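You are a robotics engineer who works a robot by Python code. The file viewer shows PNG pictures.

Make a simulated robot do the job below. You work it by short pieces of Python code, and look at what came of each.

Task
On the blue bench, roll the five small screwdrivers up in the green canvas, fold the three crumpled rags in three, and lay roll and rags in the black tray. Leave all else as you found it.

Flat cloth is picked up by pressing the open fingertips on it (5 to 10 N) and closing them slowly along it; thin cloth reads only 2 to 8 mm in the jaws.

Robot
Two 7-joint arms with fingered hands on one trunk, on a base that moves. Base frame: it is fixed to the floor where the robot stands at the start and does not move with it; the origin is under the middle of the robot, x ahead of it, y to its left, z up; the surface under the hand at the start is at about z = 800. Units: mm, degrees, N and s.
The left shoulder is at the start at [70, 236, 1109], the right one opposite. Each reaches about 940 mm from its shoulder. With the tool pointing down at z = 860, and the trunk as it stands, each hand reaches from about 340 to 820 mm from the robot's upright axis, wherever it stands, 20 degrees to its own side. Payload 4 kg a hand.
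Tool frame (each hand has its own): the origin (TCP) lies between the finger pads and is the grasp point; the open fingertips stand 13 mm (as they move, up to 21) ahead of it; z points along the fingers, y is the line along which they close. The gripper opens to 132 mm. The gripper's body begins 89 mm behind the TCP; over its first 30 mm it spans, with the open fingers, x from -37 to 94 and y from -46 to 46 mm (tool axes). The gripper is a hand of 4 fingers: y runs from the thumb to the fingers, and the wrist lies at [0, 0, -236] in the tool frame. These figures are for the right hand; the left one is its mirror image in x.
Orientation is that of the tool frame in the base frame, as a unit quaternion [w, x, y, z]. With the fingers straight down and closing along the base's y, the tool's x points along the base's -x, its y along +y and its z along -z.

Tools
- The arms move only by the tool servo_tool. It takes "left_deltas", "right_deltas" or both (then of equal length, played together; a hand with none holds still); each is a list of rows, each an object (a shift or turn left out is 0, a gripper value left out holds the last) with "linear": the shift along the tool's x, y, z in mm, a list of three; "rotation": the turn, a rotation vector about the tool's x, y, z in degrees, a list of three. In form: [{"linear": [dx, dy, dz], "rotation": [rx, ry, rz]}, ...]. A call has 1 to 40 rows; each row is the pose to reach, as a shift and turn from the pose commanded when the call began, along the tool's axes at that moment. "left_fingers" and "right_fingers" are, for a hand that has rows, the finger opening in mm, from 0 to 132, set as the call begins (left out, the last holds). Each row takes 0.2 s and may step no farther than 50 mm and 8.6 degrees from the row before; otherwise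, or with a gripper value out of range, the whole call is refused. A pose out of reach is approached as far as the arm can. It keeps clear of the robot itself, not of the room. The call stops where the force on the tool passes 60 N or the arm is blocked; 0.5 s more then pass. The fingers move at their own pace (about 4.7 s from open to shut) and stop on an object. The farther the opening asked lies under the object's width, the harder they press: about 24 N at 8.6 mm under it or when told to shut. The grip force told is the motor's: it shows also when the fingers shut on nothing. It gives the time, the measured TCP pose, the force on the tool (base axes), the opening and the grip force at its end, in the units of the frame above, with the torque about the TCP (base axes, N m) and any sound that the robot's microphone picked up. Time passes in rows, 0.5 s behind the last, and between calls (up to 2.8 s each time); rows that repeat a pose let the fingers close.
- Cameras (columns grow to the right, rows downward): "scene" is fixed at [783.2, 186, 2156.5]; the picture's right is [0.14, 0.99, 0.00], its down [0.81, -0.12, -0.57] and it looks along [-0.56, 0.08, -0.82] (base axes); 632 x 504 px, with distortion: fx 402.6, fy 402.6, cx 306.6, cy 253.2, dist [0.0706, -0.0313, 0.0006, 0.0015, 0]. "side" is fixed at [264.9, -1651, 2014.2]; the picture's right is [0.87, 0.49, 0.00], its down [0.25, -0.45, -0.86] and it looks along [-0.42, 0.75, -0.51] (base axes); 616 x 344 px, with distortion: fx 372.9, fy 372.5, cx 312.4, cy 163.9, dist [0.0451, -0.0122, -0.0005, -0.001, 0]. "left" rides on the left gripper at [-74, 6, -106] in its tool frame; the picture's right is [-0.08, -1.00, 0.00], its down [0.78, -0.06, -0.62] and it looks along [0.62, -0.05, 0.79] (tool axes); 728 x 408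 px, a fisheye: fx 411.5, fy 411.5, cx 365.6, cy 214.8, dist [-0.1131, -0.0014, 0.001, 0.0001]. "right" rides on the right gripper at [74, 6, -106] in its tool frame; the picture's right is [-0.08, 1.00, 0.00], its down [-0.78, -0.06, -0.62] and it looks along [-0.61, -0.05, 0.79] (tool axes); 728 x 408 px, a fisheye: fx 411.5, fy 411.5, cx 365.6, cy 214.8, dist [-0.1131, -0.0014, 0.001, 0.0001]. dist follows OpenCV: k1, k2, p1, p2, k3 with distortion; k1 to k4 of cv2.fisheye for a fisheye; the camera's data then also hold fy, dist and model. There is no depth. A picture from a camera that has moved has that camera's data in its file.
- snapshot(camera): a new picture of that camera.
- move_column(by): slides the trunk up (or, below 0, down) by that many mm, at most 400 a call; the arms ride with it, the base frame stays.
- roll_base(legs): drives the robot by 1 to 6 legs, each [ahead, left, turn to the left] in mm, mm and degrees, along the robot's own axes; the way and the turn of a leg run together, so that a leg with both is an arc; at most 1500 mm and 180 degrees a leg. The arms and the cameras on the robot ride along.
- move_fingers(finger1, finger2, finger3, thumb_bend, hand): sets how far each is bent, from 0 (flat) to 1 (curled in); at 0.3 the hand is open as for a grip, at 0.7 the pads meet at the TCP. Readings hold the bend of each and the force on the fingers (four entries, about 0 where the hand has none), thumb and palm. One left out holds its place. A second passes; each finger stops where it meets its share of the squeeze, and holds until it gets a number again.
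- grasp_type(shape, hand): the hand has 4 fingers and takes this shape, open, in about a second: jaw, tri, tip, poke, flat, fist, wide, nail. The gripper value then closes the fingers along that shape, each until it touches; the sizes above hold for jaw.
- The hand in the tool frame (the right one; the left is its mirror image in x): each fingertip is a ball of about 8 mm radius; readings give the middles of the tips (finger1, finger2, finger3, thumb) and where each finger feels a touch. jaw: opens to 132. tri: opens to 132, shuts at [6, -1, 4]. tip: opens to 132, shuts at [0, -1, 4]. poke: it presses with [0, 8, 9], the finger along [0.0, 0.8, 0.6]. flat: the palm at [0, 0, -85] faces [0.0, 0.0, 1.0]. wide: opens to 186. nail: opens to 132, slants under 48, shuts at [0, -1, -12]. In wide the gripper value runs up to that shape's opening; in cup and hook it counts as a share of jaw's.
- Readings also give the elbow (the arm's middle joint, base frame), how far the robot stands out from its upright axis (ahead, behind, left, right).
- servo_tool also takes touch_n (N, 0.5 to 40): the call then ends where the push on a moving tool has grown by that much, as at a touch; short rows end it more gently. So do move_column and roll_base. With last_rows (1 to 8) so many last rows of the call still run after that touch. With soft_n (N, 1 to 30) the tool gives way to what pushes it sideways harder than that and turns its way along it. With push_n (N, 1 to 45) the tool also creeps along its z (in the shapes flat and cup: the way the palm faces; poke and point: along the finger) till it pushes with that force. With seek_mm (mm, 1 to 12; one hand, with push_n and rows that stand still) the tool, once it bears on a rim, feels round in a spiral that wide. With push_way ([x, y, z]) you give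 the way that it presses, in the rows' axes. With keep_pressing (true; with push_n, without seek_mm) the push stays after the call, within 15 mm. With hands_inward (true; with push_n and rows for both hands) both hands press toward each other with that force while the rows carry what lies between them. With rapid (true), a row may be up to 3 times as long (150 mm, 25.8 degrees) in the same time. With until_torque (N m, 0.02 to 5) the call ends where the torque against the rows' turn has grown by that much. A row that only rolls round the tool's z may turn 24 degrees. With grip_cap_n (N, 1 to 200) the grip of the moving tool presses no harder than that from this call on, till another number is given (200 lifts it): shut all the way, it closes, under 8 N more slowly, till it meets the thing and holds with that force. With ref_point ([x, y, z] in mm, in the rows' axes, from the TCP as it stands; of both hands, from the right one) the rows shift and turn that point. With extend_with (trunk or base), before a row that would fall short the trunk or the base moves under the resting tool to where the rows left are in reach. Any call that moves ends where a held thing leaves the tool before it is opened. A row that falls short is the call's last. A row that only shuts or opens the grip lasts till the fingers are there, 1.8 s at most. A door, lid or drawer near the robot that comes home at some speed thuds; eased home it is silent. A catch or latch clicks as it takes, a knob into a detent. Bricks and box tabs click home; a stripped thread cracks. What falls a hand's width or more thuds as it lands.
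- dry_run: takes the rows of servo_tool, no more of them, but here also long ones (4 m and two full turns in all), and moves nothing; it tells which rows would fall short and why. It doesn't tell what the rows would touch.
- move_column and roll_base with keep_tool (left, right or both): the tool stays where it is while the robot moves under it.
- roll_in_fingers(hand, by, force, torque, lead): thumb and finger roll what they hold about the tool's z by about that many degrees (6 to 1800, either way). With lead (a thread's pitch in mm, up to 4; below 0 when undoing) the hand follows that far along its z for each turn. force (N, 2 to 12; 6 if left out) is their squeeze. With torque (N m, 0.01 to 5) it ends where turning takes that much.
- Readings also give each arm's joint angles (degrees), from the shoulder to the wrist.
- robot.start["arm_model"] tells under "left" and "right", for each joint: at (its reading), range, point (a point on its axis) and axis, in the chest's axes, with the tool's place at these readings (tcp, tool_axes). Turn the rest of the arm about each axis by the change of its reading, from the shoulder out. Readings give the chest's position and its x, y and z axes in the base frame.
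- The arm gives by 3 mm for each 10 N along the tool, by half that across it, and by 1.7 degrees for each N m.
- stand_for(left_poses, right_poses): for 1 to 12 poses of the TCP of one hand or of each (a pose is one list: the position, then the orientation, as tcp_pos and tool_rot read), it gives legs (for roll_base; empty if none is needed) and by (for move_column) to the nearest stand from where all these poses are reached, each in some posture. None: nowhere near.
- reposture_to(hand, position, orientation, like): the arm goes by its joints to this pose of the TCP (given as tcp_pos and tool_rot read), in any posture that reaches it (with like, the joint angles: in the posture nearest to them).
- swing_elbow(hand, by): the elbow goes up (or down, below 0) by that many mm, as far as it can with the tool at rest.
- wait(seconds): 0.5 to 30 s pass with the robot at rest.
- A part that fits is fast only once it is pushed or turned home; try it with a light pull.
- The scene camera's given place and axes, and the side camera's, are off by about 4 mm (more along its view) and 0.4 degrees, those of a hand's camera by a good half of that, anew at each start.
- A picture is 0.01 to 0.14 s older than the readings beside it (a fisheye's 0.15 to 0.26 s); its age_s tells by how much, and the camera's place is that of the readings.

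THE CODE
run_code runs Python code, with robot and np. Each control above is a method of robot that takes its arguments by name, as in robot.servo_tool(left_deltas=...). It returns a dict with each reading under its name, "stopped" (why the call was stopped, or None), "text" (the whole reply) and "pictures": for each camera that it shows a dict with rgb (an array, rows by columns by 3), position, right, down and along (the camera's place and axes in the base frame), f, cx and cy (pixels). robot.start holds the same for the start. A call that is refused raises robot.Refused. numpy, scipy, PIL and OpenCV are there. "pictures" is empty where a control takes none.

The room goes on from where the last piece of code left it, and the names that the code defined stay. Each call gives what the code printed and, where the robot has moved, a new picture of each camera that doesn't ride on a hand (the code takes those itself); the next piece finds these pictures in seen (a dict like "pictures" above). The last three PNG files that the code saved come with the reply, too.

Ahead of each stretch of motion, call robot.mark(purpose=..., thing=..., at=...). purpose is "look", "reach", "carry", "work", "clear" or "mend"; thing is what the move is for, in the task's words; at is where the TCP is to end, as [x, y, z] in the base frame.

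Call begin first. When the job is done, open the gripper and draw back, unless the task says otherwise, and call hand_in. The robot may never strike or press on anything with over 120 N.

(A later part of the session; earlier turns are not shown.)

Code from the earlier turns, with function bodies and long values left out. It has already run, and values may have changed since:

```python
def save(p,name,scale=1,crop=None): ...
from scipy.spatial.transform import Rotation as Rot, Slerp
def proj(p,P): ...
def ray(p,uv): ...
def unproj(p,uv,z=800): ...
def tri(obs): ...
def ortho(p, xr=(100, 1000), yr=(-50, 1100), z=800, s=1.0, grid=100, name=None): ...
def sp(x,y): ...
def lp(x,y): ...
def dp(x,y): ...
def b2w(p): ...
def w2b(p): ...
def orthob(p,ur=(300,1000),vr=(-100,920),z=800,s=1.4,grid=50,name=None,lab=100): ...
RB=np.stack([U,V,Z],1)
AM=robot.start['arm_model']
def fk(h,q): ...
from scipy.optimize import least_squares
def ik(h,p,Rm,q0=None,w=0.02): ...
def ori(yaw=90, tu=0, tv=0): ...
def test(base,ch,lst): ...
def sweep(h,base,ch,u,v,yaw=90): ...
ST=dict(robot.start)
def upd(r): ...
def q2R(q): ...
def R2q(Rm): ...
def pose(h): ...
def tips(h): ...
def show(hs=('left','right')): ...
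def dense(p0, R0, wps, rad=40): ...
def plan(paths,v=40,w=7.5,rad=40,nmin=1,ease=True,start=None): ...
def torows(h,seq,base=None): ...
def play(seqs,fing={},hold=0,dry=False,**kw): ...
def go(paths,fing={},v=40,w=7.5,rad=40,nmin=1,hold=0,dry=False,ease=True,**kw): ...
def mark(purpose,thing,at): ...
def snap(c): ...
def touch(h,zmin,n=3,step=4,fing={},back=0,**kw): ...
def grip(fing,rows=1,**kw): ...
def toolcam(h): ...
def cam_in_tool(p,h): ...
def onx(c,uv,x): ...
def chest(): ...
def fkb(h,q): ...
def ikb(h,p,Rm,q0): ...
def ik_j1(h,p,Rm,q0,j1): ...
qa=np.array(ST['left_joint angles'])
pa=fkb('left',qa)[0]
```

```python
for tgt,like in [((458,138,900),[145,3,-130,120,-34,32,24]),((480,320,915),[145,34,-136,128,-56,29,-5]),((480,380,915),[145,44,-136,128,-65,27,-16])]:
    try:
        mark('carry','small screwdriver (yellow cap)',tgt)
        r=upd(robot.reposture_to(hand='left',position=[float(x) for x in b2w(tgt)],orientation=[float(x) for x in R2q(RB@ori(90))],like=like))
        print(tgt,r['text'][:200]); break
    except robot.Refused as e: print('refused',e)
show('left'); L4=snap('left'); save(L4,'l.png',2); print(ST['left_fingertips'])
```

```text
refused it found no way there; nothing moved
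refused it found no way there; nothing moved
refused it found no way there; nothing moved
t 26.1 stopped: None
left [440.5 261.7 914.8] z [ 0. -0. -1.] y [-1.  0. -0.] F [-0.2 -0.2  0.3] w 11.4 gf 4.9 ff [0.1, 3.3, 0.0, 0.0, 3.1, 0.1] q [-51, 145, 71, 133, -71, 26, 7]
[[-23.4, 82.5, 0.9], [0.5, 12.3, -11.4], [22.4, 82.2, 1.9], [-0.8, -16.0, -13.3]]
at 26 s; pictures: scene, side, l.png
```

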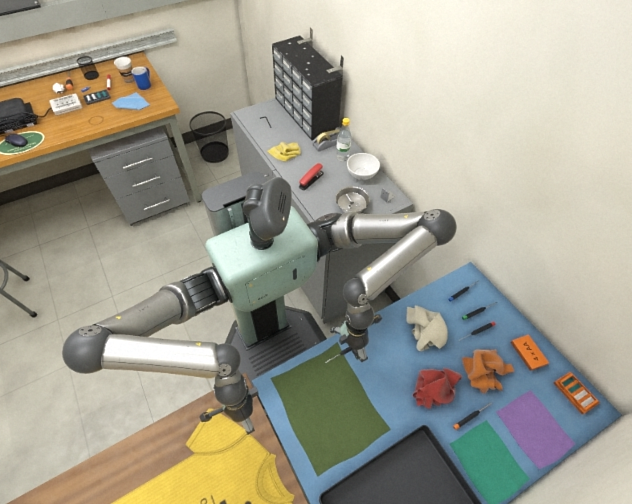

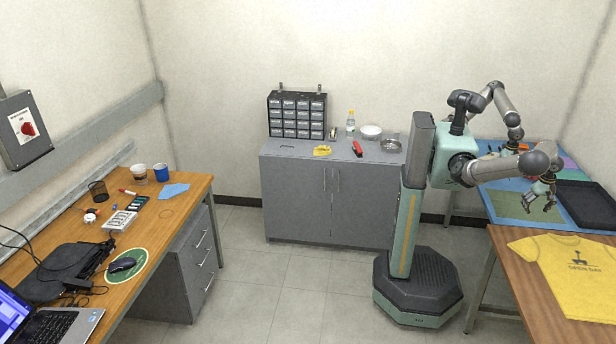

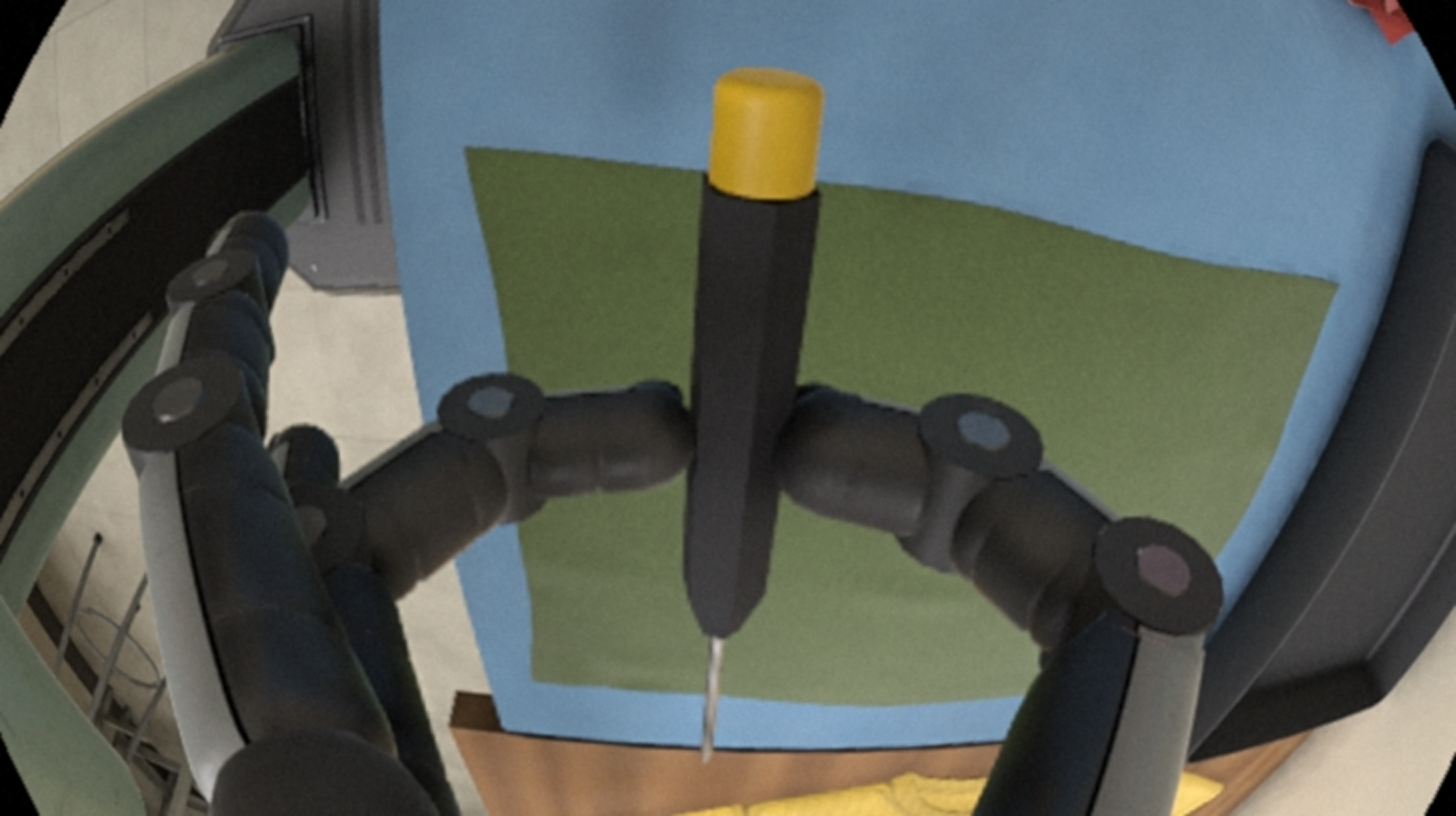

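```python
def dry(paths,quiet=True,v=45,w=8,rad=60):
    seqs=plan(paths,v,w,rad,ease=False); a={h+'_deltas':torows(h,s) for h,s in seqs.items()}
    n=len(list(seqs.values())[0])
    if n>40:
        idx=np.linspace(0,n-1,41).round().astype(int)[1:]; a={k:[x[i] for i in idx] for k,x in a.items()}
    t=robot.dry_run(**a)['text']; t=' | '.join(l for l in t.split('\n') if 'fingertips' not in l)
    return n,t
end=((458,138,860),ori(90))
for via in [[((450,420,900),ori(90,0,-30))],[((450,420,900),ori(90,15,-40))],[((480,480,900),ori(90,15,-45))],[((480,400,900),ori(90,30,-45))],[((400,480,880),ori(90,0,-40))],[((480,480,900),ori(90,15,-20)),((505,380,900),ori(90,15,-40)),((505,250,900),ori(90,0,-50))],[((650,450,900),ori(90,0,0))],[((700,400,900),ori(90,0,0))],[((560,740,900),ori(90,0,0))]]:
    print([(x[0],x[1][:,2].round(1).tolist()) for x in via],dry({'left':via+[end]})[1][:170])
```

```text
[((450, 420, 900), [0.0, -0.5, -0.9])] left hand would fall short: row 9, 10 (row 9: joint 1, 2 at its end (1 is at the shoulder); short by 29.0 mm and 3.0 degrees; another posture of the arm reaches the last 
[((450, 420, 900), [0.3, -0.6, -0.7])] left hand would fall short: row 11, 12 (row 11: joint 1, 2 at its end (1 is at the shoulder); short by 22.0 mm and 3.0 degrees; another posture of the arm reaches the las
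[((480, 480, 900), [0.3, -0.7, -0.7])] left hand would fall short: row 13, 14 (row 13: joint 1, 2 at its end (1 is at the shoulder); short by 24.0 mm and 3.0 degrees; another posture of the arm reaches the las
[((480, 400, 900), [0.5, -0.6, -0.6])] left hand would fall short: row 9 (row 9: joint 4 at its end (1 is at the shoulder); short by 23.0 mm and 5.0 degrees; another posture of the arm reaches the last pose; w
[((400, 480, 880), [0.0, -0.6, -0.8])] left hand would fall short: row 12, 13 (row 12: joint 1, 2 at its end (1 is at the shoulder); short by 27.0 mm and 3.0 degrees; another posture of the arm reaches the las
[((480, 480, 900), [0.3, -0.3, -0.9]), ((505, 380, 900), [0.3, -0.6, -0.7]), ((505, 250, 900), [-0.0, -0.8, -0.6])] left hand would fall short: row 16, 17 (row 16: joint 1, 2 at its end (1 is at the shoulder); short by 20.0 mm and 8.0 degrees; another posture of the arm reaches the las
[((650, 450, 900), [0.0, 0.0, -1.0])] left hand would fall short: row 11, 12, 13, 14 (row 11: joint 1, 2 at its end (1 is at the shoulder); short by 33.0 mm and 0.0 degrees; another posture of the arm reaches
[((700, 400, 900), [0.0, 0.0, -1.0])] left hand would fall short: row 6, 7, 8, 9, 10, 11, 12, 13, 14 (row 6: joint 1, 2, 5 at its end (1 is at the shoulder); short by 12.0 mm and 1.0 degrees; another posture 
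[((560, 740, 900), [0.0, 0.0, -1.0])] left hand would fall short: row 22, 23, 24 (row 22: joint 1, 2 at its end (1 is at the shoulder); short by 31.0 mm and 0.0 degrees; another posture of the arm reaches the
at 26 s; pictures: scene, side
```

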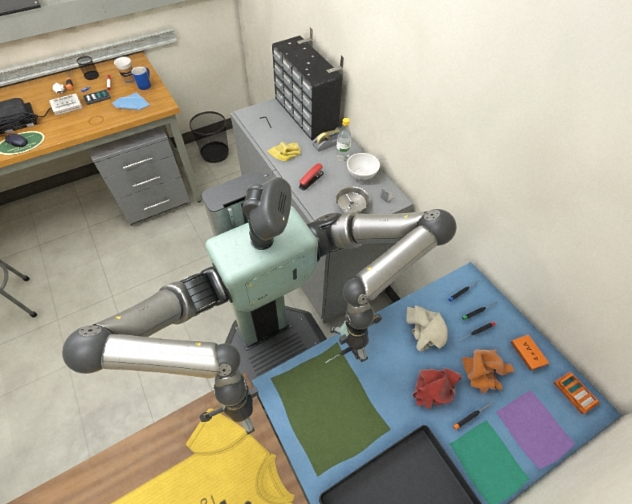

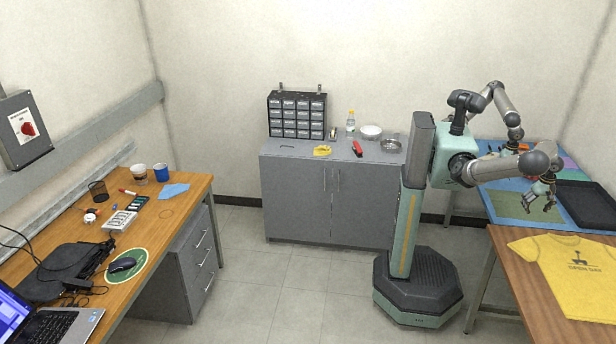

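```python
ss=np.linspace(0,1,17); res=[]
for u in (380,440,500,560):
  for v_ in (140,260,380,480,580):
    for z in (900,980):
      for j1 in (110,130,150,165):
        tgt=(u,v_,z)
        qb,e=ik_j1('left',tgt,ori(90),np.array([115,20,-111,119,-66,4,18.]),j1)
        if e>1 or qb[1]>88: continue
        F=[fkb('left',qa+(qb-qa)*s) for s in ss]; P=np.array([f[0] for f in F]); d=np.array(tgt)-pa
        dev2=np.linalg.norm(P-pa-ss[:,None]*d,axis=1).max(); tilt=max(np.degrees(np.arccos(-f[1][2,2])) for f in F)
        res.append((round(dev2),tgt,qb.round().tolist(),round(tilt),round(P[:,2].min())))
res.sort(key=lambda x:x[0])
for x in res[:25]: print(x)
```

```text
code23:11: RuntimeWarning: invalid value encountered in arccos
  dev2=np.linalg.norm(P-pa-ss[:,None]*d,axis=1).max(); tilt=max(np.degrees(np.arccos(-f[1][2,2])) for f in F)
Traceback (most recent call last):
  File "code23", line 12, in <module>
    res.append((round(dev2),tgt,qb.round().tolist(),round(tilt),round(P[:,2].min())))
                                                    ~~~~~^^^^^^
ValueError: cannot convert float NaN to integer
at 26 s; pictures: none, as the robot has not moved
```

```python
ss=np.linspace(0,1,17); res=[]
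for u in (380,440,500,560):
  for v_ in (140,260,380,480,580):
    for z in (900,980):
      for j1 in (110,130,150,165):
        tgt=(u,v_,z)
        qb,e=ik_j1('left',tgt,ori(90),np.array([115,20,-111,119,-66,4,18.]),j1)
        if e>1 or qb[1]>88: continue
        F=[fkb('left',qa+(qb-qa)*s) for s in ss]; P=np.array([f[0] for f in F]); d=np.array(tgt)-pa
        dev2=np.linalg.norm(P-pa-ss[:,None]*d,axis=1).max(); tilt=max(np.degrees(np.arccos(min(1,-f[1][2,2]))) for f in F)
        res.append((round(dev2),tgt,qb.round().tolist(),round(tilt),round(P[:,2].min())))
res.sort(key=lambda x:x[0])
for x in res[:25]: print(x)
```

```text
(181, (440, 260, 980), [165.0, 18.0, -143.0, 131.0, -32.0, 42.0, 11.0], 60, 916)
(183, (380, 260, 980), [165.0, 27.0, -131.0, 141.0, -40.0, 42.0, 18.0], 54, 916)
(188, (440, 380, 980), [165.0, 41.0, -145.0, 133.0, -59.0, 39.0, -13.0], 44, 916)
(191, (440, 260, 900), [150.0, 20.0, -139.0, 134.0, -39.0, 27.0, 12.0], 56, 894)
(195, (380, 260, 980), [150.0, 35.0, -113.0, 141.0, -59.0, 40.0, 17.0], 47, 916)
(197, (440, 380, 900), [150.0, 45.0, -142.0, 136.0, -60.0, 24.0, -11.0], 38, 888)
(197, (560, 380, 980), [150.0, 31.0, -145.0, 109.0, -59.0, 41.0, -25.0], 49, 916)
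(201, (440, 260, 980), [150.0, 30.0, -123.0, 130.0, -58.0, 39.0, 6.0], 49, 916)
(201, (560, 260, 980), [150.0, 14.0, -143.0, 108.0, -43.0, 46.0, -5.0], 61, 916)
(203, (500, 260, 980), [150.0, 23.0, -132.0, 119.0, -53.0, 41.0, -1.0], 54, 916)
(204, (380, 140, 980), [165.0, 6.0, -127.0, 130.0, -22.0, 43.0, 36.0], 71, 916)
(204, (560, 480, 980), [150.0, 42.0, -146.0, 104.0, -72.0, 37.0, -44.0], 40, 899)
(206, (500, 380, 980), [150.0, 42.0, -134.0, 120.0, -70.0, 36.0, -22.0], 41, 916)
(207, (440, 380, 980), [150.0, 50.0, -124.0, 132.0, -78.0, 36.0, -16.0], 35, 916)
(208, (380, 260, 980), [130.0, 38.0, -91.0, 140.0, -80.0, 38.0, 15.0], 39, 916)
(210, (380, 140, 900), [150.0, 4.0, -124.0, 133.0, -31.0, 29.0, 36.0], 67, 900)
(210, (440, 140, 900), [150.0, 1.0, -133.0, 124.0, -26.0, 32.0, 28.0], 69, 900)
(211, (440, 480, 980), [165.0, 59.0, -145.0, 128.0, -83.0, 34.0, -36.0], 31, 916)
(217, (440, 140, 980), [165.0, -1.0, -138.0, 122.0, -13.0, 46.0, 31.0], 75, 916)
(217, (560, 140, 980), [150.0, -2.0, -141.0, 100.0, -27.0, 51.0, 14.0], 74, 916)
(218, (380, 140, 980), [150.0, 14.0, -111.0, 129.0, -46.0, 41.0, 31.0], 61, 916)
(218, (440, 260, 900), [130.0, 33.0, -114.0, 133.0, -67.0, 24.0, 8.0], 42, 900)
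(219, (440, 380, 900), [130.0, 55.0, -115.0, 136.0, -80.0, 21.0, -13.0], 28, 891)
(221, (440, 140, 980), [150.0, 10.0, -120.0, 120.0, -44.0, 43.0, 22.0], 63, 916)
(222, (500, 140, 980), [150.0, 5.0, -130.0, 110.0, -39.0, 46.0, 15.0], 67, 916)
at 26 s; pictures: none, as the robot has not moved
```

```python
cands=[res[3],res[0],res[1],res[2],res[4],res[5],res[6]]
for _,tgt,like,_,_ in cands:
    try:
        mark('carry','small screwdriver (yellow cap)',tgt)
        r=upd(robot.reposture_to(hand='left',position=[float(x) for x in b2w(tgt)],orientation=[float(x) for x in R2q(RB@ori(90))],like=like))
        print(tgt,r['text'][:200]); break
    except robot.Refused as e: print('refused',e)
show('left'); L4=snap('left'); save(L4,'l.png',1); print(ST['left_fingertips'])
```

```text
refused it found no way there; nothing moved
refused it found no way there; nothing moved
refused it found no way there; nothing moved
refused it found no way there; nothing moved
refused it found no way there; nothing moved
refused it found no way there; nothing moved
refused it found no way there; nothing moved
t 26.1 stopped: None
left [440.5 261.7 914.8] z [ 0. -0. -1.] y [-1.  0. -0.] F [-0.2 -0.2  0.3] w 11.4 gf 4.9 ff [0.1, 3.3, 0.0, 0.0, 3.1, 0.1] q [-51, 145, 71, 133, -71, 26, 7]
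[[-23.4, 82.5, 0.9], [0.5, 12.3, -11.4], [22.4, 82.2, 1.9], [-0.8, -16.0, -13.3]]
at 26 s; pictures: scene, side, l.png
```

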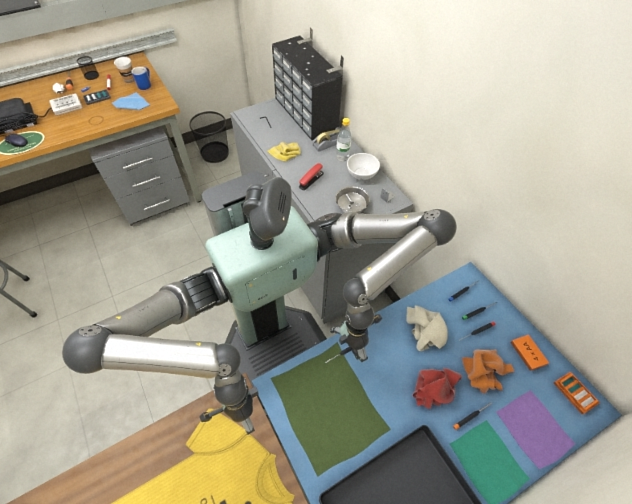

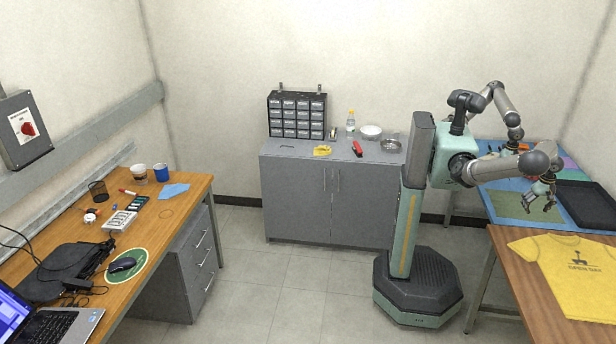

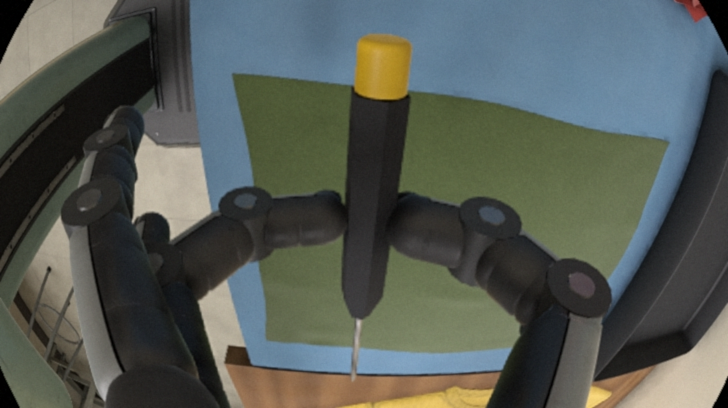

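```python
print(R2q(RB@ori(90)),ST['left_tool_rot'])
for tgt in [(458,138,915),(458,138,960),(480,100,960)]:
    try:
        mark('carry','small screwdriver (yellow cap)',tgt)
        r=upd(robot.reposture_to(hand='left',position=[float(x) for x in b2w(tgt)],orientation=[float(x) for x in R2q(RB@ori(90))]))
        print(tgt,r['text'][:200]); break
    except robot.Refused as e: print('refused',e)
show('left')
```

```text
[np.float64(0.0), np.float64(0.8251134982782952), np.float64(-0.5649670034249381), np.float64(0.0)] [0.001, 0.825, -0.565, 0.002]
refused it found no way there; nothing moved
refused it found no way there; nothing moved
refused it found no way there; nothing moved
t 26.1 stopped: None
left [440.5 261.7 914.8] z [ 0. -0. -1.] y [-1.  0. -0.] F [-0.2 -0.2  0.3] w 11.4 gf 4.9 ff [0.1, 3.3, 0.0, 0.0, 3.1, 0.1] q [-51, 145, 71, 133, -71, 26, 7]
at 26 s; pictures: scene, side
```

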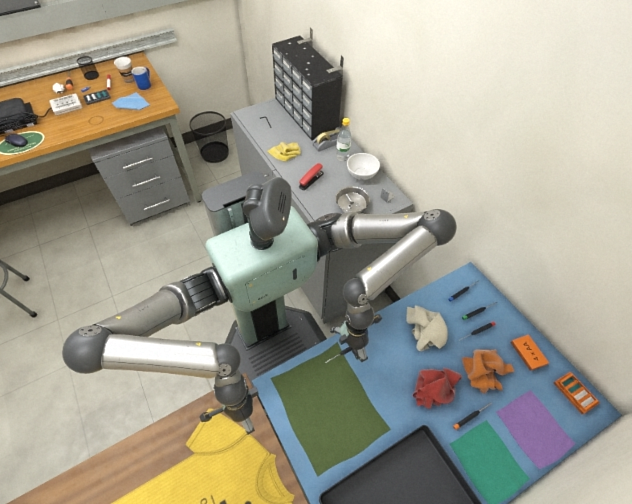

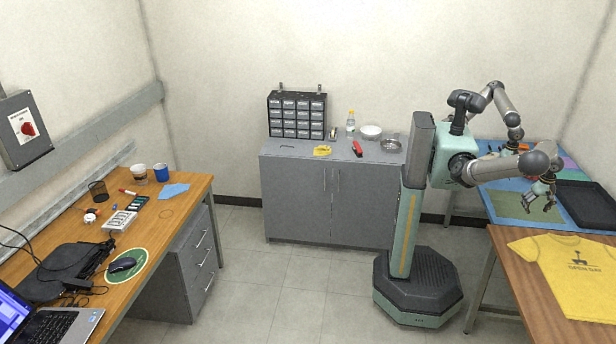

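```python
for dz in (120,200,280,340):
    for via,o in [((380,480),ori(90)),((380,560),ori(90)),((380,650),ori(90)),((400,520),ori(90,10,-25)),((400,600),ori(90,10,-25))]:
        n,t=dry({'left':[((440,262,900-dz),ori(90)),((via[0],via[1],890-dz),o),((458,138,850-dz),ori(90))]},rad=20)
        print(dz,via,o[:,2].round(1),n,t[:110])
```

```text
120 (380, 480) [ 0.  0. -1.] 16 left hand would fall short: row 3, 13, 14, 15, 16 (row 3: joint 1, 2 at its end (1 is at the shoulder); short 
120 (380, 560) [ 0.  0. -1.] 19 left hand would fall short: row 3, 16, 17, 18, 19 (row 3: joint 1, 2 at its end (1 is at the shoulder); short 
120 (380, 650) [ 0.  0. -1.] 23 left hand would fall short: row 3, 20, 21, 22, 23 (row 3: joint 1, 2 at its end (1 is at the shoulder); short 
120 (400, 520) [ 0.2 -0.4 -0.9] 17 left hand would fall short: row 3, 15, 16, 17 (row 3: joint 1, 2 at its end (1 is at the shoulder); short by 1
120 (400, 600) [ 0.2 -0.4 -0.9] 21 left hand would fall short: row 3, 19, 20, 21 (row 3: joint 1, 2 at its end (1 is at the shoulder); short by 2
200 (380, 480) [ 0.  0. -1.] 18 left hand would fall short: row 3, 4, 5, 6, 13, 14, 15, 16, 17, 18 (row 3: joint 1, 2 at its end (1 is at the 
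200 (380, 560) [ 0.  0. -1.] 21 left hand would fall short: row 3, 4, 5, 6, 16, 17, 18, 19, 20, 21 (row 3: joint 1, 2 at its end (1 is at the 
200 (380, 650) [ 0.  0. -1.] 25 left hand would fall short: row 3, 4, 5, 6, 20, 21, 22, 23, 24, 25 (row 3: joint 1, 2 at its end (1 is at the 
200 (400, 520) [ 0.2 -0.4 -0.9] 19 left hand would fall short: row 3, 4, 5 (row 3: joint 1, 2 at its end (1 is at the shoulder); short by 31.0 mm
200 (400, 600) [ 0.2 -0.4 -0.9] 23 left hand would fall short: row 3, 4, 5 (row 3: joint 1, 2 at its end (1 is at the shoulder); short by 23.0 mm
280 (380, 480) [ 0.  0. -1.] 19 left hand would fall short: row 3, 4, 5, 6, 7, 8, 9, 10, 11, 12, 13, 14, 15, 16, 17, 18, 19 (row 3: joint 1, 2
280 (380, 560) [ 0.  0. -1.] 23 left hand would fall short: row 3, 4, 5, 6, 7, 8, 9, 10, 11, 15, 16, 17, 18, 19, 20, 21, 22, 23 (row 3: joint 
280 (380, 650) [ 0.  0. -1.] 27 left hand would fall short: row 3, 4, 5, 6, 7, 8, 9, 10, 19, 20, 21, 22, 23, 24, 25, 26, 27 (row 3: joint 1, 2
280 (400, 520) [ 0.2 -0.4 -0.9] 21 left hand would fall short: row 3, 4, 5, 6, 7, 8, 9, 10, 14, 15, 16, 17, 18, 19, 20, 21 (row 3: joint 1, 2 at 
280 (400, 600) [ 0.2 -0.4 -0.9] 24 left hand would fall short: row 3, 4, 5, 6, 7, 8, 9, 17, 18, 19, 20, 21, 22, 23, 24 (row 3: joint 1, 2 at its 
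340 (380, 480) [ 0.  0. -1.] 21 left hand would fall short: row 3, 4, 5, 6, 7, 8, 9, 10, 11, 12, 13, 14, 15, 16, 17, 18, 19, 20, 21 (row 3: jo
340 (380, 560) [ 0.  0. -1.] 24 left hand would fall short: row 3, 4, 5, 6, 7, 8, 9, 10, 11, 12, 13, 14, 15, 16, 17, 18, 19, 20, 21, 22, 23, 2
340 (380, 650) [ 0.  0. -1.] 28 left hand would fall short: row 3, 4, 5, 6, 7, 8, 9, 10, 11, 12, 13, 14, 15, 16, 17, 18, 19, 20, 21, 22, 23, 2
340 (400, 520) [ 0.2 -0.4 -0.9] 22 left hand would fall short: row 3, 4, 5, 6, 7, 8, 9, 10, 11, 12, 13, 14, 15, 16, 17, 18, 19, 20, 21, 22 (row 3
340 (400, 600) [ 0.2 -0.4 -0.9] 26 left hand would fall short: row 3, 4, 5, 6, 7, 8, 9, 10, 11, 12, 13, 14, 15, 16, 17, 18, 19, 20, 21, 22, 23, 2
at 26 s; pictures: scene, side
```

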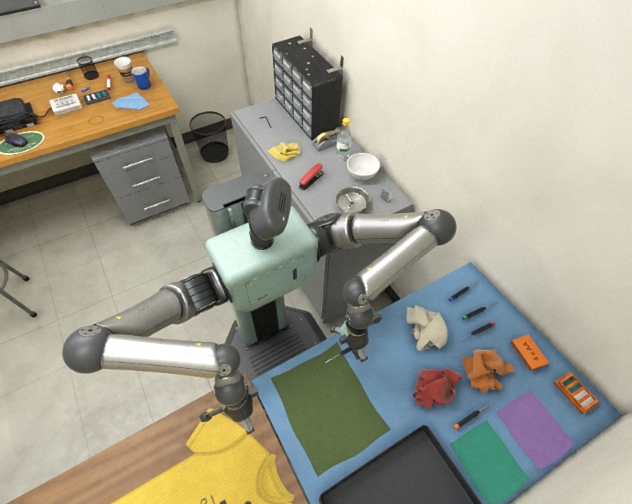

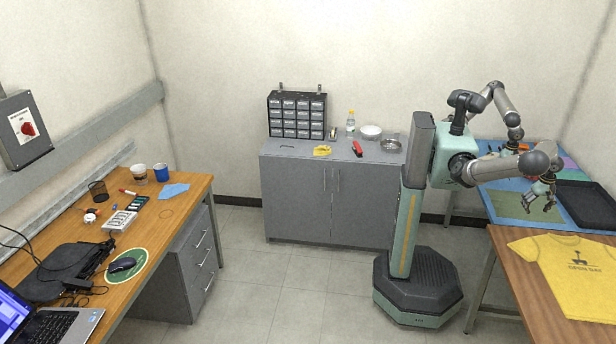

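```python
for dz in (0,60,120,180):
    for via in [(400,440),(400,520),(440,560),(370,580)]:
        for o in [(10,-25),(10,-40),(15,-55),(25,-40)]:
            zz=875 if via[1]<450 else 895
            n,t=dry({'left':[((via[0],via[1],zz),ori(90,*o)),((via[0],via[1],zz-dz-1),ori(90,*o)),((458,138,850-dz),ori(90))]},rad=5)
            if 'every' in t: print(dz,via,o,n,t[:110])
```

```text
60 (440, 560) (10, -25) 18 every row is in reach
60 (370, 580) (10, -25) 19 every row is in reach
120 (400, 440) (10, -40) 15 every row is in reach
120 (400, 440) (15, -55) 17 every row is in reach
120 (370, 580) (10, -25) 20 every row is in reach
180 (400, 440) (10, -40) 16 every row is in reach
180 (400, 440) (15, -55) 19 every row is in reach
180 (400, 520) (15, -55) 20 every row is in reach
180 (440, 560) (10, -25) 21 every row is in reach
180 (440, 560) (15, -55) 21 every row is in reach
180 (440, 560) (25, -40) 21 every row is in reach
180 (370, 580) (10, -25) 22 every row is in reach
at 26 s; pictures: scene, side
```

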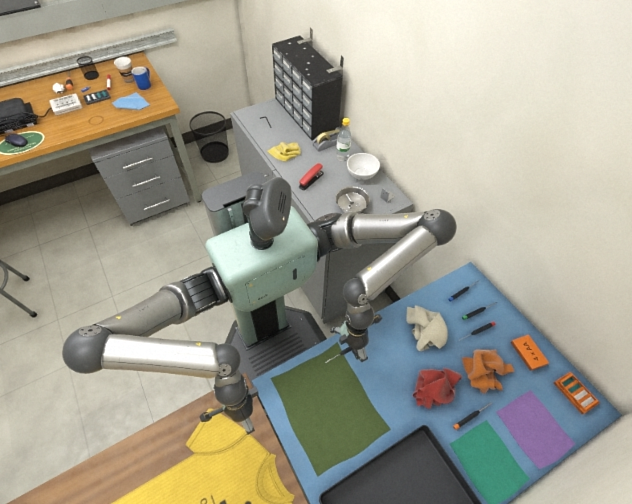

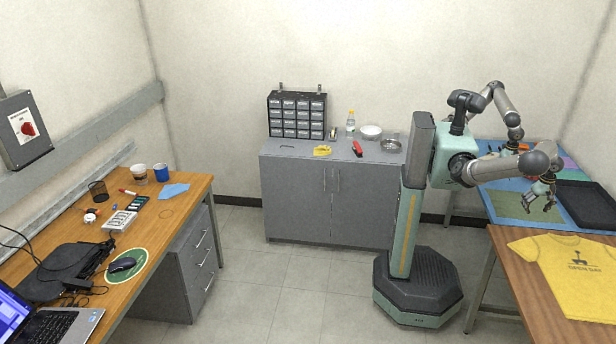

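```python
mark('mend','small screwdriver (yellow cap)',(458,138,850))
r=upd(robot.move_column(by=100)); show(); print(chest()[0])
for via in [(380,480),(390,520),(380,560),(420,560),(370,590)]:
    for o in [(10,-20),(10,-30),(10,-40)]:
        n,t=dry({'left':[((via[0],via[1],895),ori(90,*o)),((440,300,870),ori(90,5,o[1]/2)),((458,138,850),ori(90))]},v=38,w=7.5,rad=20)
        print(via,o,n,t[:90])
```

```text
t 27.9 stopped: None
left [ 441.5  262.1 1014.3] z [ 0. -0. -1.] y [-1.  0. -0.] F [-0.1 -0.5  0.1] w 11.4 gf 5.0 ff [0.0, 3.3, 0.0, 0.1, 3.1, 0.1] q [-51, 145, 71, 133, -71, 26, 7]
right [ 459.6 -122.4 1059.8] z [ 0.  0. -1.] y [-1.  0. -0.] F [-0.1 -0.2 -0.5] w 60.0 gf 0.0 ff [0.0, 0.0, 0.0, 0.1, 0.0, 0.0] q [150, 48, -131, 130, -72, 33, -16]
[  61.23727129  129.94959256 1208.3       ]
(380, 480) (10, -20) 16 left hand would fall short: row 3, 4, 5, 6, 7, 8, 9, 14, 15, 16 (row 3: joint 1, 4 at its 
(380, 480) (10, -30) 16 left hand would fall short: row 3, 4, 5, 14, 15, 16 (row 3: joint 1, 4 at its end (1 is at
(380, 480) (10, -40) 16 left hand would fall short: row 14, 15, 16 (row 14: joint 1, 2 at its end (1 is at the sho
(390, 520) (10, -20) 18 left hand would fall short: row 15, 16, 17, 18 (row 15: joint 1, 2 at its end (1 is at the
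(390, 520) (10, -30) 18 left hand would fall short: row 16, 17, 18 (row 16: joint 1, 2 at its end (1 is at the sho
(390, 520) (10, -40) 18 left hand would fall short: row 16, 17, 18 (row 16: joint 1, 2 at its end (1 is at the sho
(380, 560) (10, -20) 20 left hand would fall short: row 18, 19, 20 (row 18: joint 1, 2 at its end (1 is at the sho
(380, 560) (10, -30) 20 left hand would fall short: row 18, 19, 20 (row 18: joint 1, 2 at its end (1 is at the sho
(380, 560) (10, -40) 20 left hand would fall short: row 18, 19, 20 (row 18: joint 1, 2 at its end (1 is at the sho
(420, 560) (10, -20) 20 left hand would fall short: row 17, 18, 19, 20 (row 17: joint 1, 2 at its end (1 is at the
(420, 560) (10, -30) 20 left hand would fall short: row 18, 19, 20 (row 18: joint 1, 2 at its end (1 is at the sho
(420, 560) (10, -40) 20 left hand would fall short: row 18, 19, 20 (row 18: joint 1, 2 at its end (1 is at the sho
(370, 590) (10, -20) 22 left hand would fall short: row 19, 20, 21, 22 (row 19: joint 1, 2 at its end (1 is at the
(370, 590) (10, -30) 22 left hand would fall short: row 20, 21, 22 (row 20: joint 1, 2 at its end (1 is at the sho
(370, 590) (10, -40) 22 left hand would fall short: row 20, 21, 22 (row 20: joint 1, 2 at its end (1 is at the sho
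at 28 s; pictures: scene, side
```

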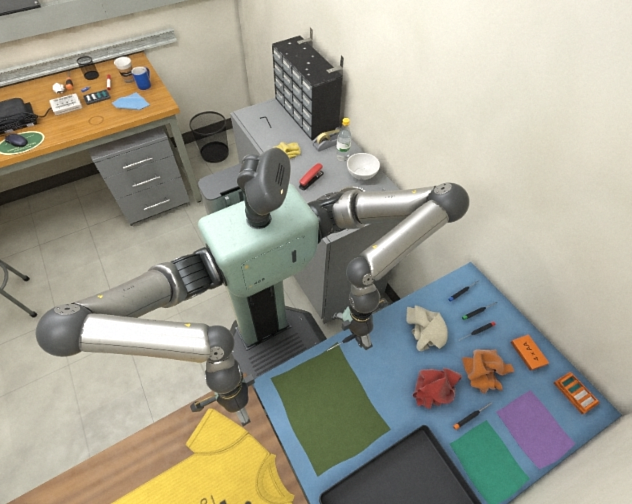

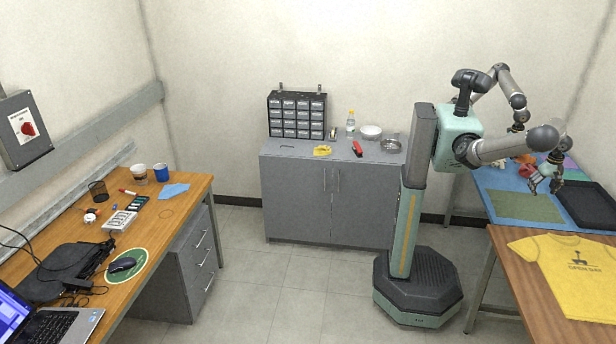

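```python
for via in [(360,520),(400,520),(440,520),(360,580),(400,580),(440,580),(400,640),(450,640)]:
    s=''
    for o in [(0,-25),(10,-25),(10,-35),(20,-30),(10,-45)]:
        n,t=dry({'left':[((via[0],via[1],1000),ori(90,*o)),((via[0],via[1],892),ori(90,*o)),((458,138,850),ori(90))]},v=38,w=7.5,rad=30)
        s+=' OK' if 'every' in t else ' --'
    print(via,n,s)
```

```text
(360, 520) 20  OK -- -- -- --
(400, 520) 20  OK -- -- -- --
(440, 520) 20  OK -- -- -- --
(360, 580) 23  OK OK -- -- --
(400, 580) 23  OK OK -- -- --
(440, 580) 23  OK OK -- -- --
(400, 640) 26  OK OK OK -- --
(450, 640) 26  -- OK OK -- --
at 28 s; pictures: scene, side
```

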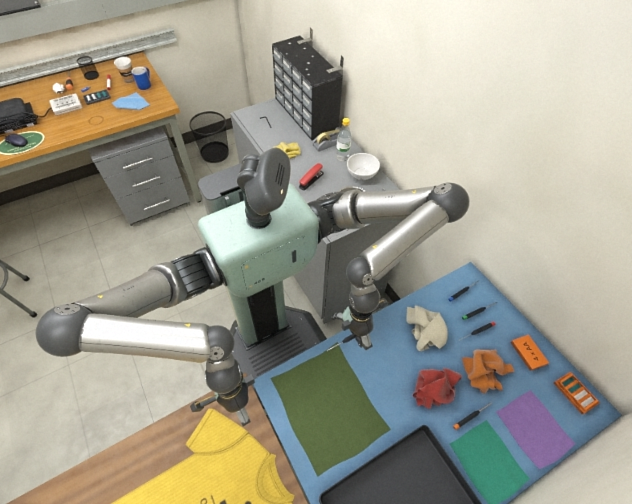

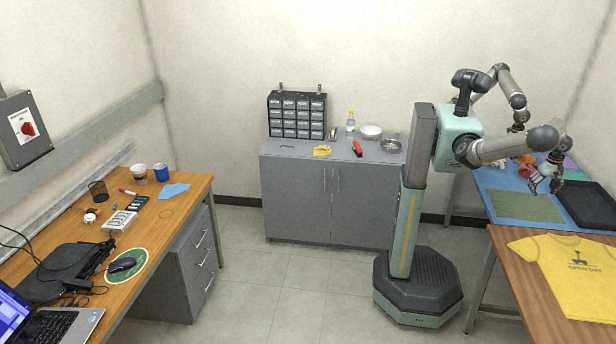

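```python
o=ori(90,2,-25)
go({'left':[((400,570,1000),o),((400,570,892),o)]},v=38,rad=40); show('left'); print(w2b(ST['left_elbow']))
print(dry({'left':[((458,138,850),ori(90))]},v=38))
```

```text
t 31.6 stopped: None
left [398.4 570.1 890.9] z [ 0.03 -0.42 -0.91] y [-1.   -0.01 -0.03] F [ 1.2  0.4 -0.9] w 11.4 gf 5.0 ff [0.0, 3.3, 0.1, 0.0, 3.1, 0.1] q [28, 106, -46, 116, -58, 28, -69]
[ 112.05175043  706.17025229 1284.        ]
(12, 'every row is in reach')
at 32 s; pictures: scene, side
```

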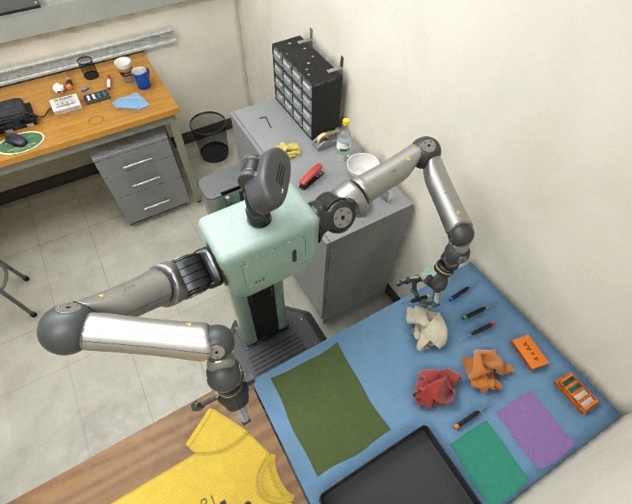

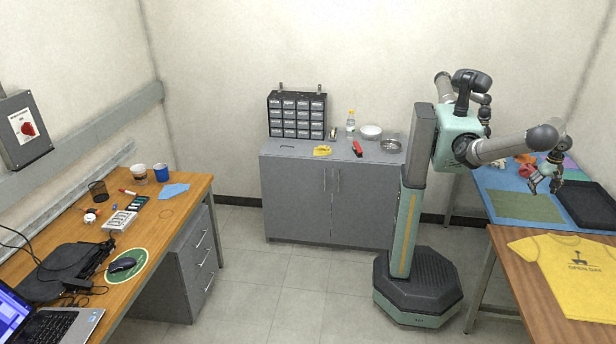

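```python
r=upd(robot.swing_elbow(hand='left',by=-100)); show('left'); print(w2b(ST['left_elbow']))
path={'left':[((450,250,865),ori(90,0,-5)),((458,138,835),ori(90))]}
n,t=dry(path,v=38); print(t)
if 'every' in t:
    mark('carry','small screwdriver (yellow cap)',(458,138,805))
    go(path,v=38,rad=80); show('left'); print(ST['left_fingertips'])
    L4=snap('left'); save(L4,'l.png',2)
```

```text
t 34.6 stopped: None
left [398.2 570.5 891.3] z [ 0.03 -0.43 -0.9 ] y [-1.   -0.01 -0.03] F [ 0.8  0.3 -0.9] w 11.4 gf 5.3 ff [0.0, 3.3, 0.0, 0.0, 3.0, 0.0] q [112, 101, -112, 113, -82, 20, -75]
[  98.59407527  712.67724695 1183.9       ]
every row is in reach
t 38.6 stopped: None
left [460.  138.3 834.4] z [ 0. -0. -1.] y [-1. -0. -0.] F [-0.1 -0.1 -0.3] w 11.4 gf 5.1 ff [0.0, 3.3, 0.0, 0.1, 3.1, 0.1] q [98, 11, -110, 113, -70, 0, 11]
[[-23.4, 82.5, 0.9], [0.5, 12.3, -11.4], [22.4, 82.2, 1.9], [-0.8, -16.0, -13.3]]
at 39 s; pictures: scene, side, l.png
```

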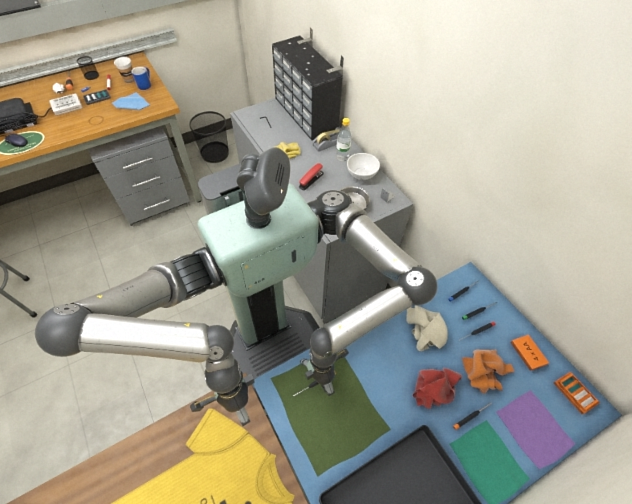

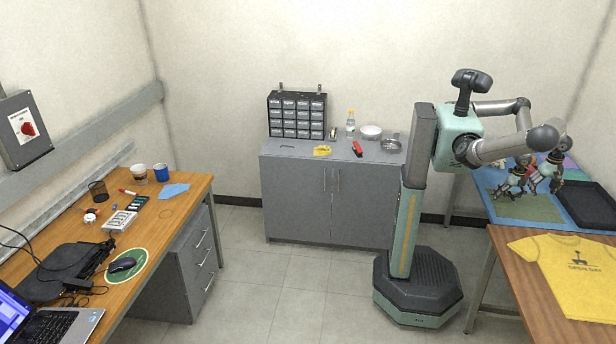

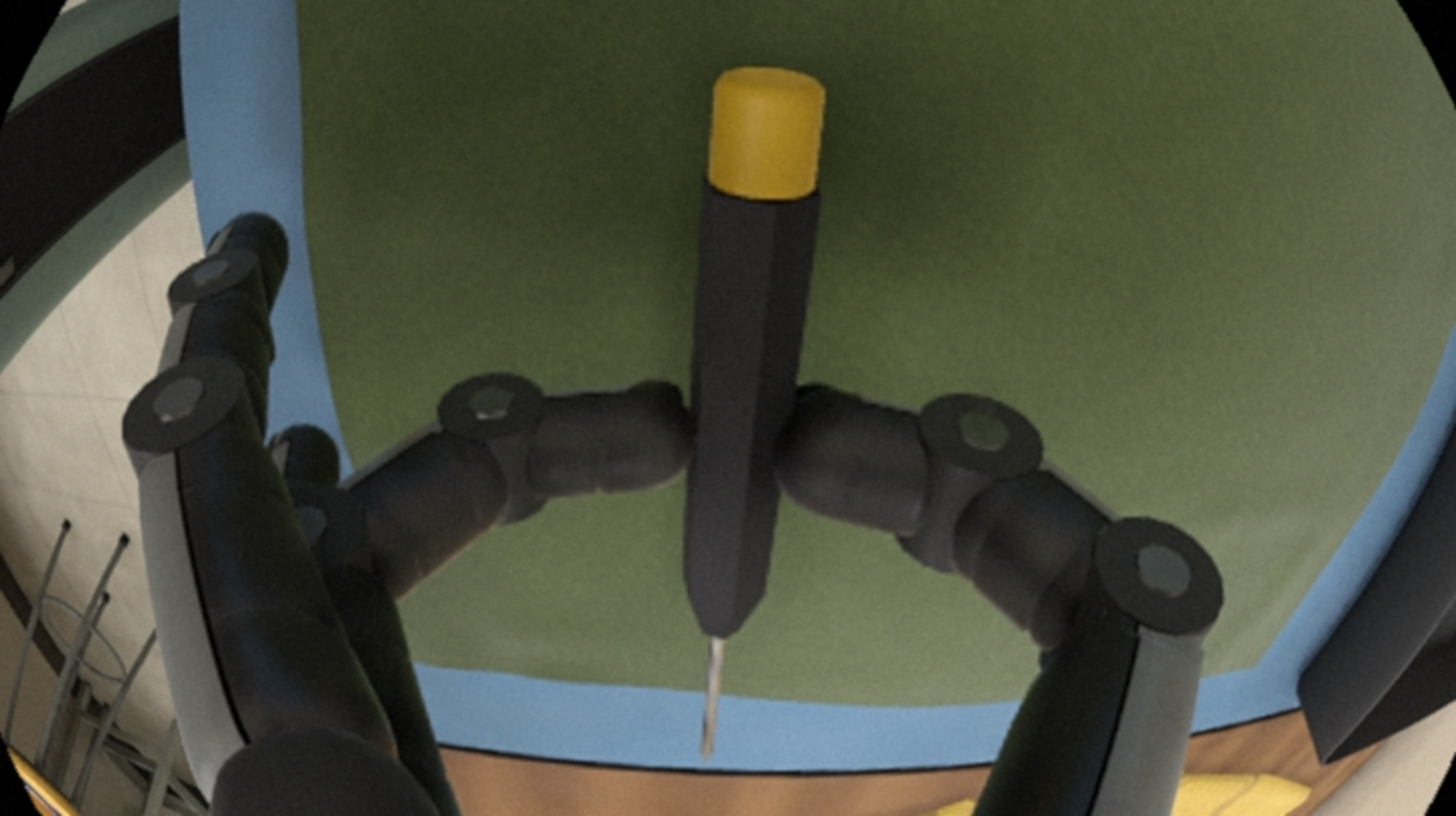

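```python
HC=np.array([0,-2,-11.])
def tcp_for(c,Rm,off=HC): return np.array(c,float)-Rm@off
o=ori(90,-7)
go({'left':[(tcp_for((459,138,818),o),o)]})
r=touch('left',792,n=2,step=3); show('left'); print(tips('left').round(1),ST.get('left_touch'))
save(snap('left'),'l.png',1)
```

```text
STOP: stopped in row 5 (left hand): the force on the tool changed by as much as was asked; the commanded pose now lies on the row's line, as far along as the tool got
t 40.8 stopped: stopped in row 5 (left hand): the force on the tool changed by as much as was asked; the commanded pose now lies on the row's line, as far along as the tool got
left [455.5 137.7 798.7] z [-0.13  0.   -0.99] y [-0.99 -0.    0.13] F [0.6 0.4 0.4] w 11.4 gf 4.9 ff [0.0, 3.8, 0.0, 0.0, 3.6, 0.1] q [94, 10, -112, 105, -68, 5, 4]
[[373.5 160.9 808.5]
 [444.8 137.1 811.6]
 [373.8 115.1 807.3]
 [473.1 138.5 809.8]] [None, [0.3, 5.9, -11.5], None, [0.7, -8.7, -11.7]]
at 41 s; pictures: scene, side, l.png
```

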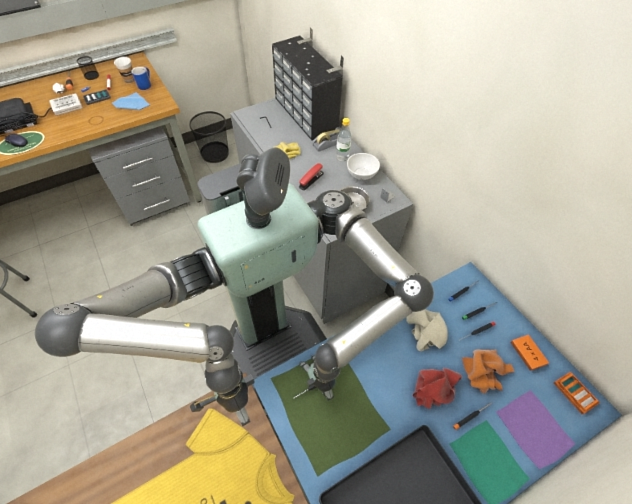

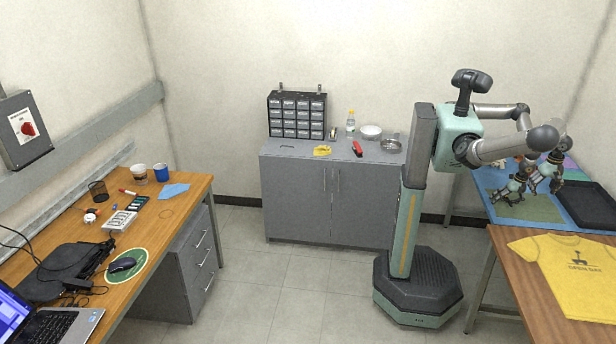

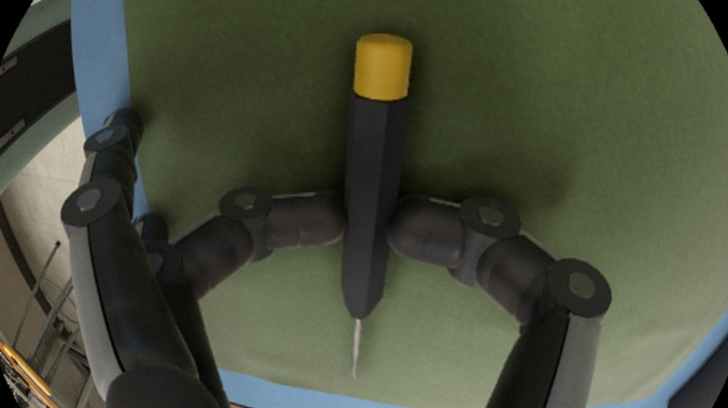

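```python
mark('clear','small screwdriver (yellow cap)',(456,138,840))
p,Rm=pose('left')
play({'left':[(p+[0,0,1.5],Rm)]*3+[(p+[0,0,8],Rm),(p+[0,0,25],Rm),(p+[0,0,40],Rm)]},fing={'left':24}); show('left')
save(snap('left'),'l.png',1)
for u,v_ in [(425,758),(512,752),(571,738)]:
    print(dry({'left':[((470,300,900),ori(90)),((u,v_-60,900),ori(90)),((u,v_,870),ori(90)),((u,v_,797),ori(90)),((u,v_,900),ori(90)),((475,300,900),ori(90)),((475,110,830),ori(90,-15))]}))
```

```text
t 42.3 stopped: None
left [455.5 138.1 838.9] z [-0.13  0.   -0.99] y [-0.99 -0.    0.13] F [ 0.2 -0.4 -0.5] w 23.9 gf 0.0 ff [0.0, 0.1, 0.0, 0.0, 0.0, 0.1] q [97, 12, -109, 108, -70, 8, 6]
(32, 'left hand would fall short: row 11, 12, 13, 14, 15, 16, 17, 18, 19, 20 (row 11: joint 3, 5 at its end (1 is at the shoulder); short by 27.0 mm and 0.0 degrees; another posture of the arm reaches the last pose; with extend_with the robot looks for a place from which the rows are in reach)')
(32, 'every row is in reach')
(31, 'every row is in reach')
at 42 s; pictures: scene, side, l.png
```

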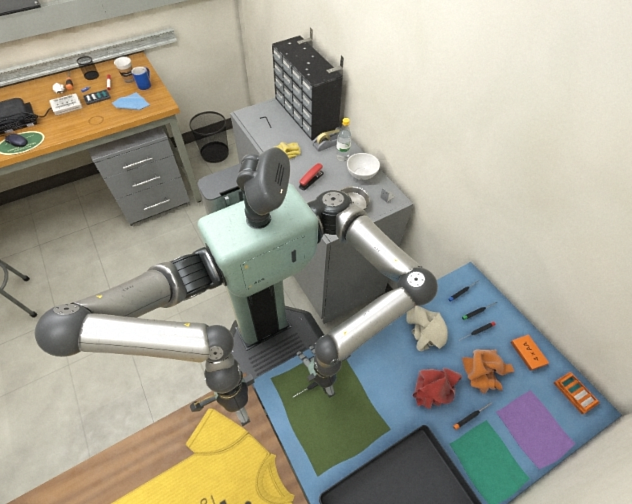

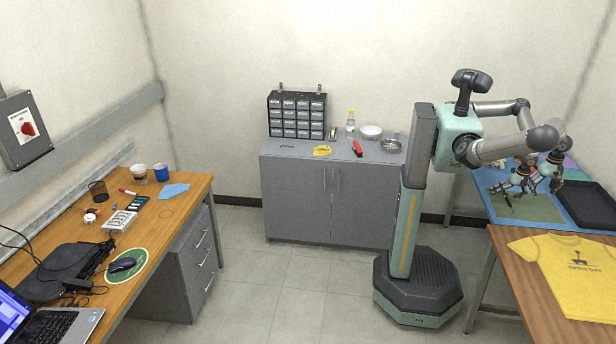

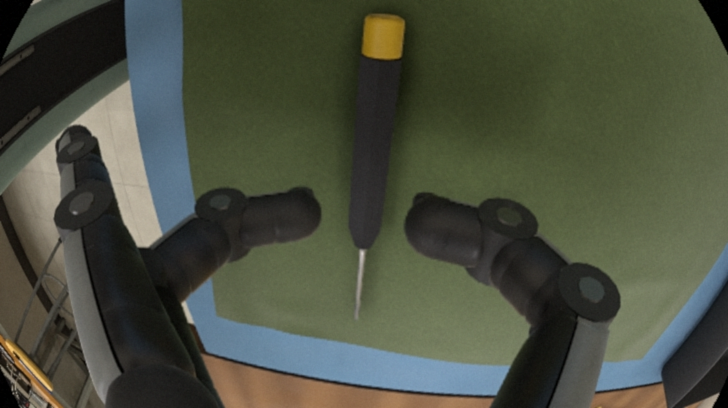

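```python
for tu,tv,zz in [(0,0,860),(0,-4,860),(0,-8,860),(0,4,860),(0,8,860),(-4,0,860),(4,0,860)]:
    o=ori(90,tu,tv); u,v_=425,758
    print(tu,tv,dry({'left':[((470,300,885),ori(90)),((450,640,890),o),((u,v_,zz),o),((u,v_,797),o),((u,v_,zz),o),((450,640,890),o),((475,300,885),ori(90)),((475,110,830),ori(90,-15))]})[1][:160])
```

```text
0 0 left hand would fall short: row 12, 13, 14, 27, 28, 29, 30, 31 (row 12: joint 3, 5 at its end (1 is at the shoulder); short by 21.0 mm and 0.0 degrees; another 
0 -4 left hand would fall short: row 12, 13, 14, 17, 27, 28, 29, 30, 31 (row 12: joint 3, 5 at its end (1 is at the shoulder); short by 20.0 mm and 0.0 degrees; anot
0 -8 left hand would fall short: row 12, 13, 14, 17, 27, 28, 29, 30, 31 (row 12: joint 3, 5 at its end (1 is at the shoulder); short by 19.0 mm and 0.0 degrees; anot
0 4 left hand would fall short: row 12, 13, 14, 17, 27, 28, 29, 30, 31 (row 12: joint 3, 5 at its end (1 is at the shoulder); short by 20.0 mm and 0.0 degrees; anot
0 8 left hand would fall short: row 12, 13, 14, 17, 27, 28, 29, 30, 31 (row 12: joint 3, 5 at its end (1 is at the shoulder); short by 22.0 mm and 0.0 degrees; anot
-4 0 left hand would fall short: row 13, 14, 17, 18 (row 13: joint 3, 5 at its end (1 is at the shoulder); short by 44.0 mm and 0.0 degrees; another posture of the a
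4 0 left hand would fall short: row 12, 13, 14, 19, 27, 28, 29, 30, 31 (row 12: joint 3, 5 at its end (1 is at the shoulder); short by 41.0 mm and 0.0 degrees; anot
at 42 s; pictures: scene, side
```

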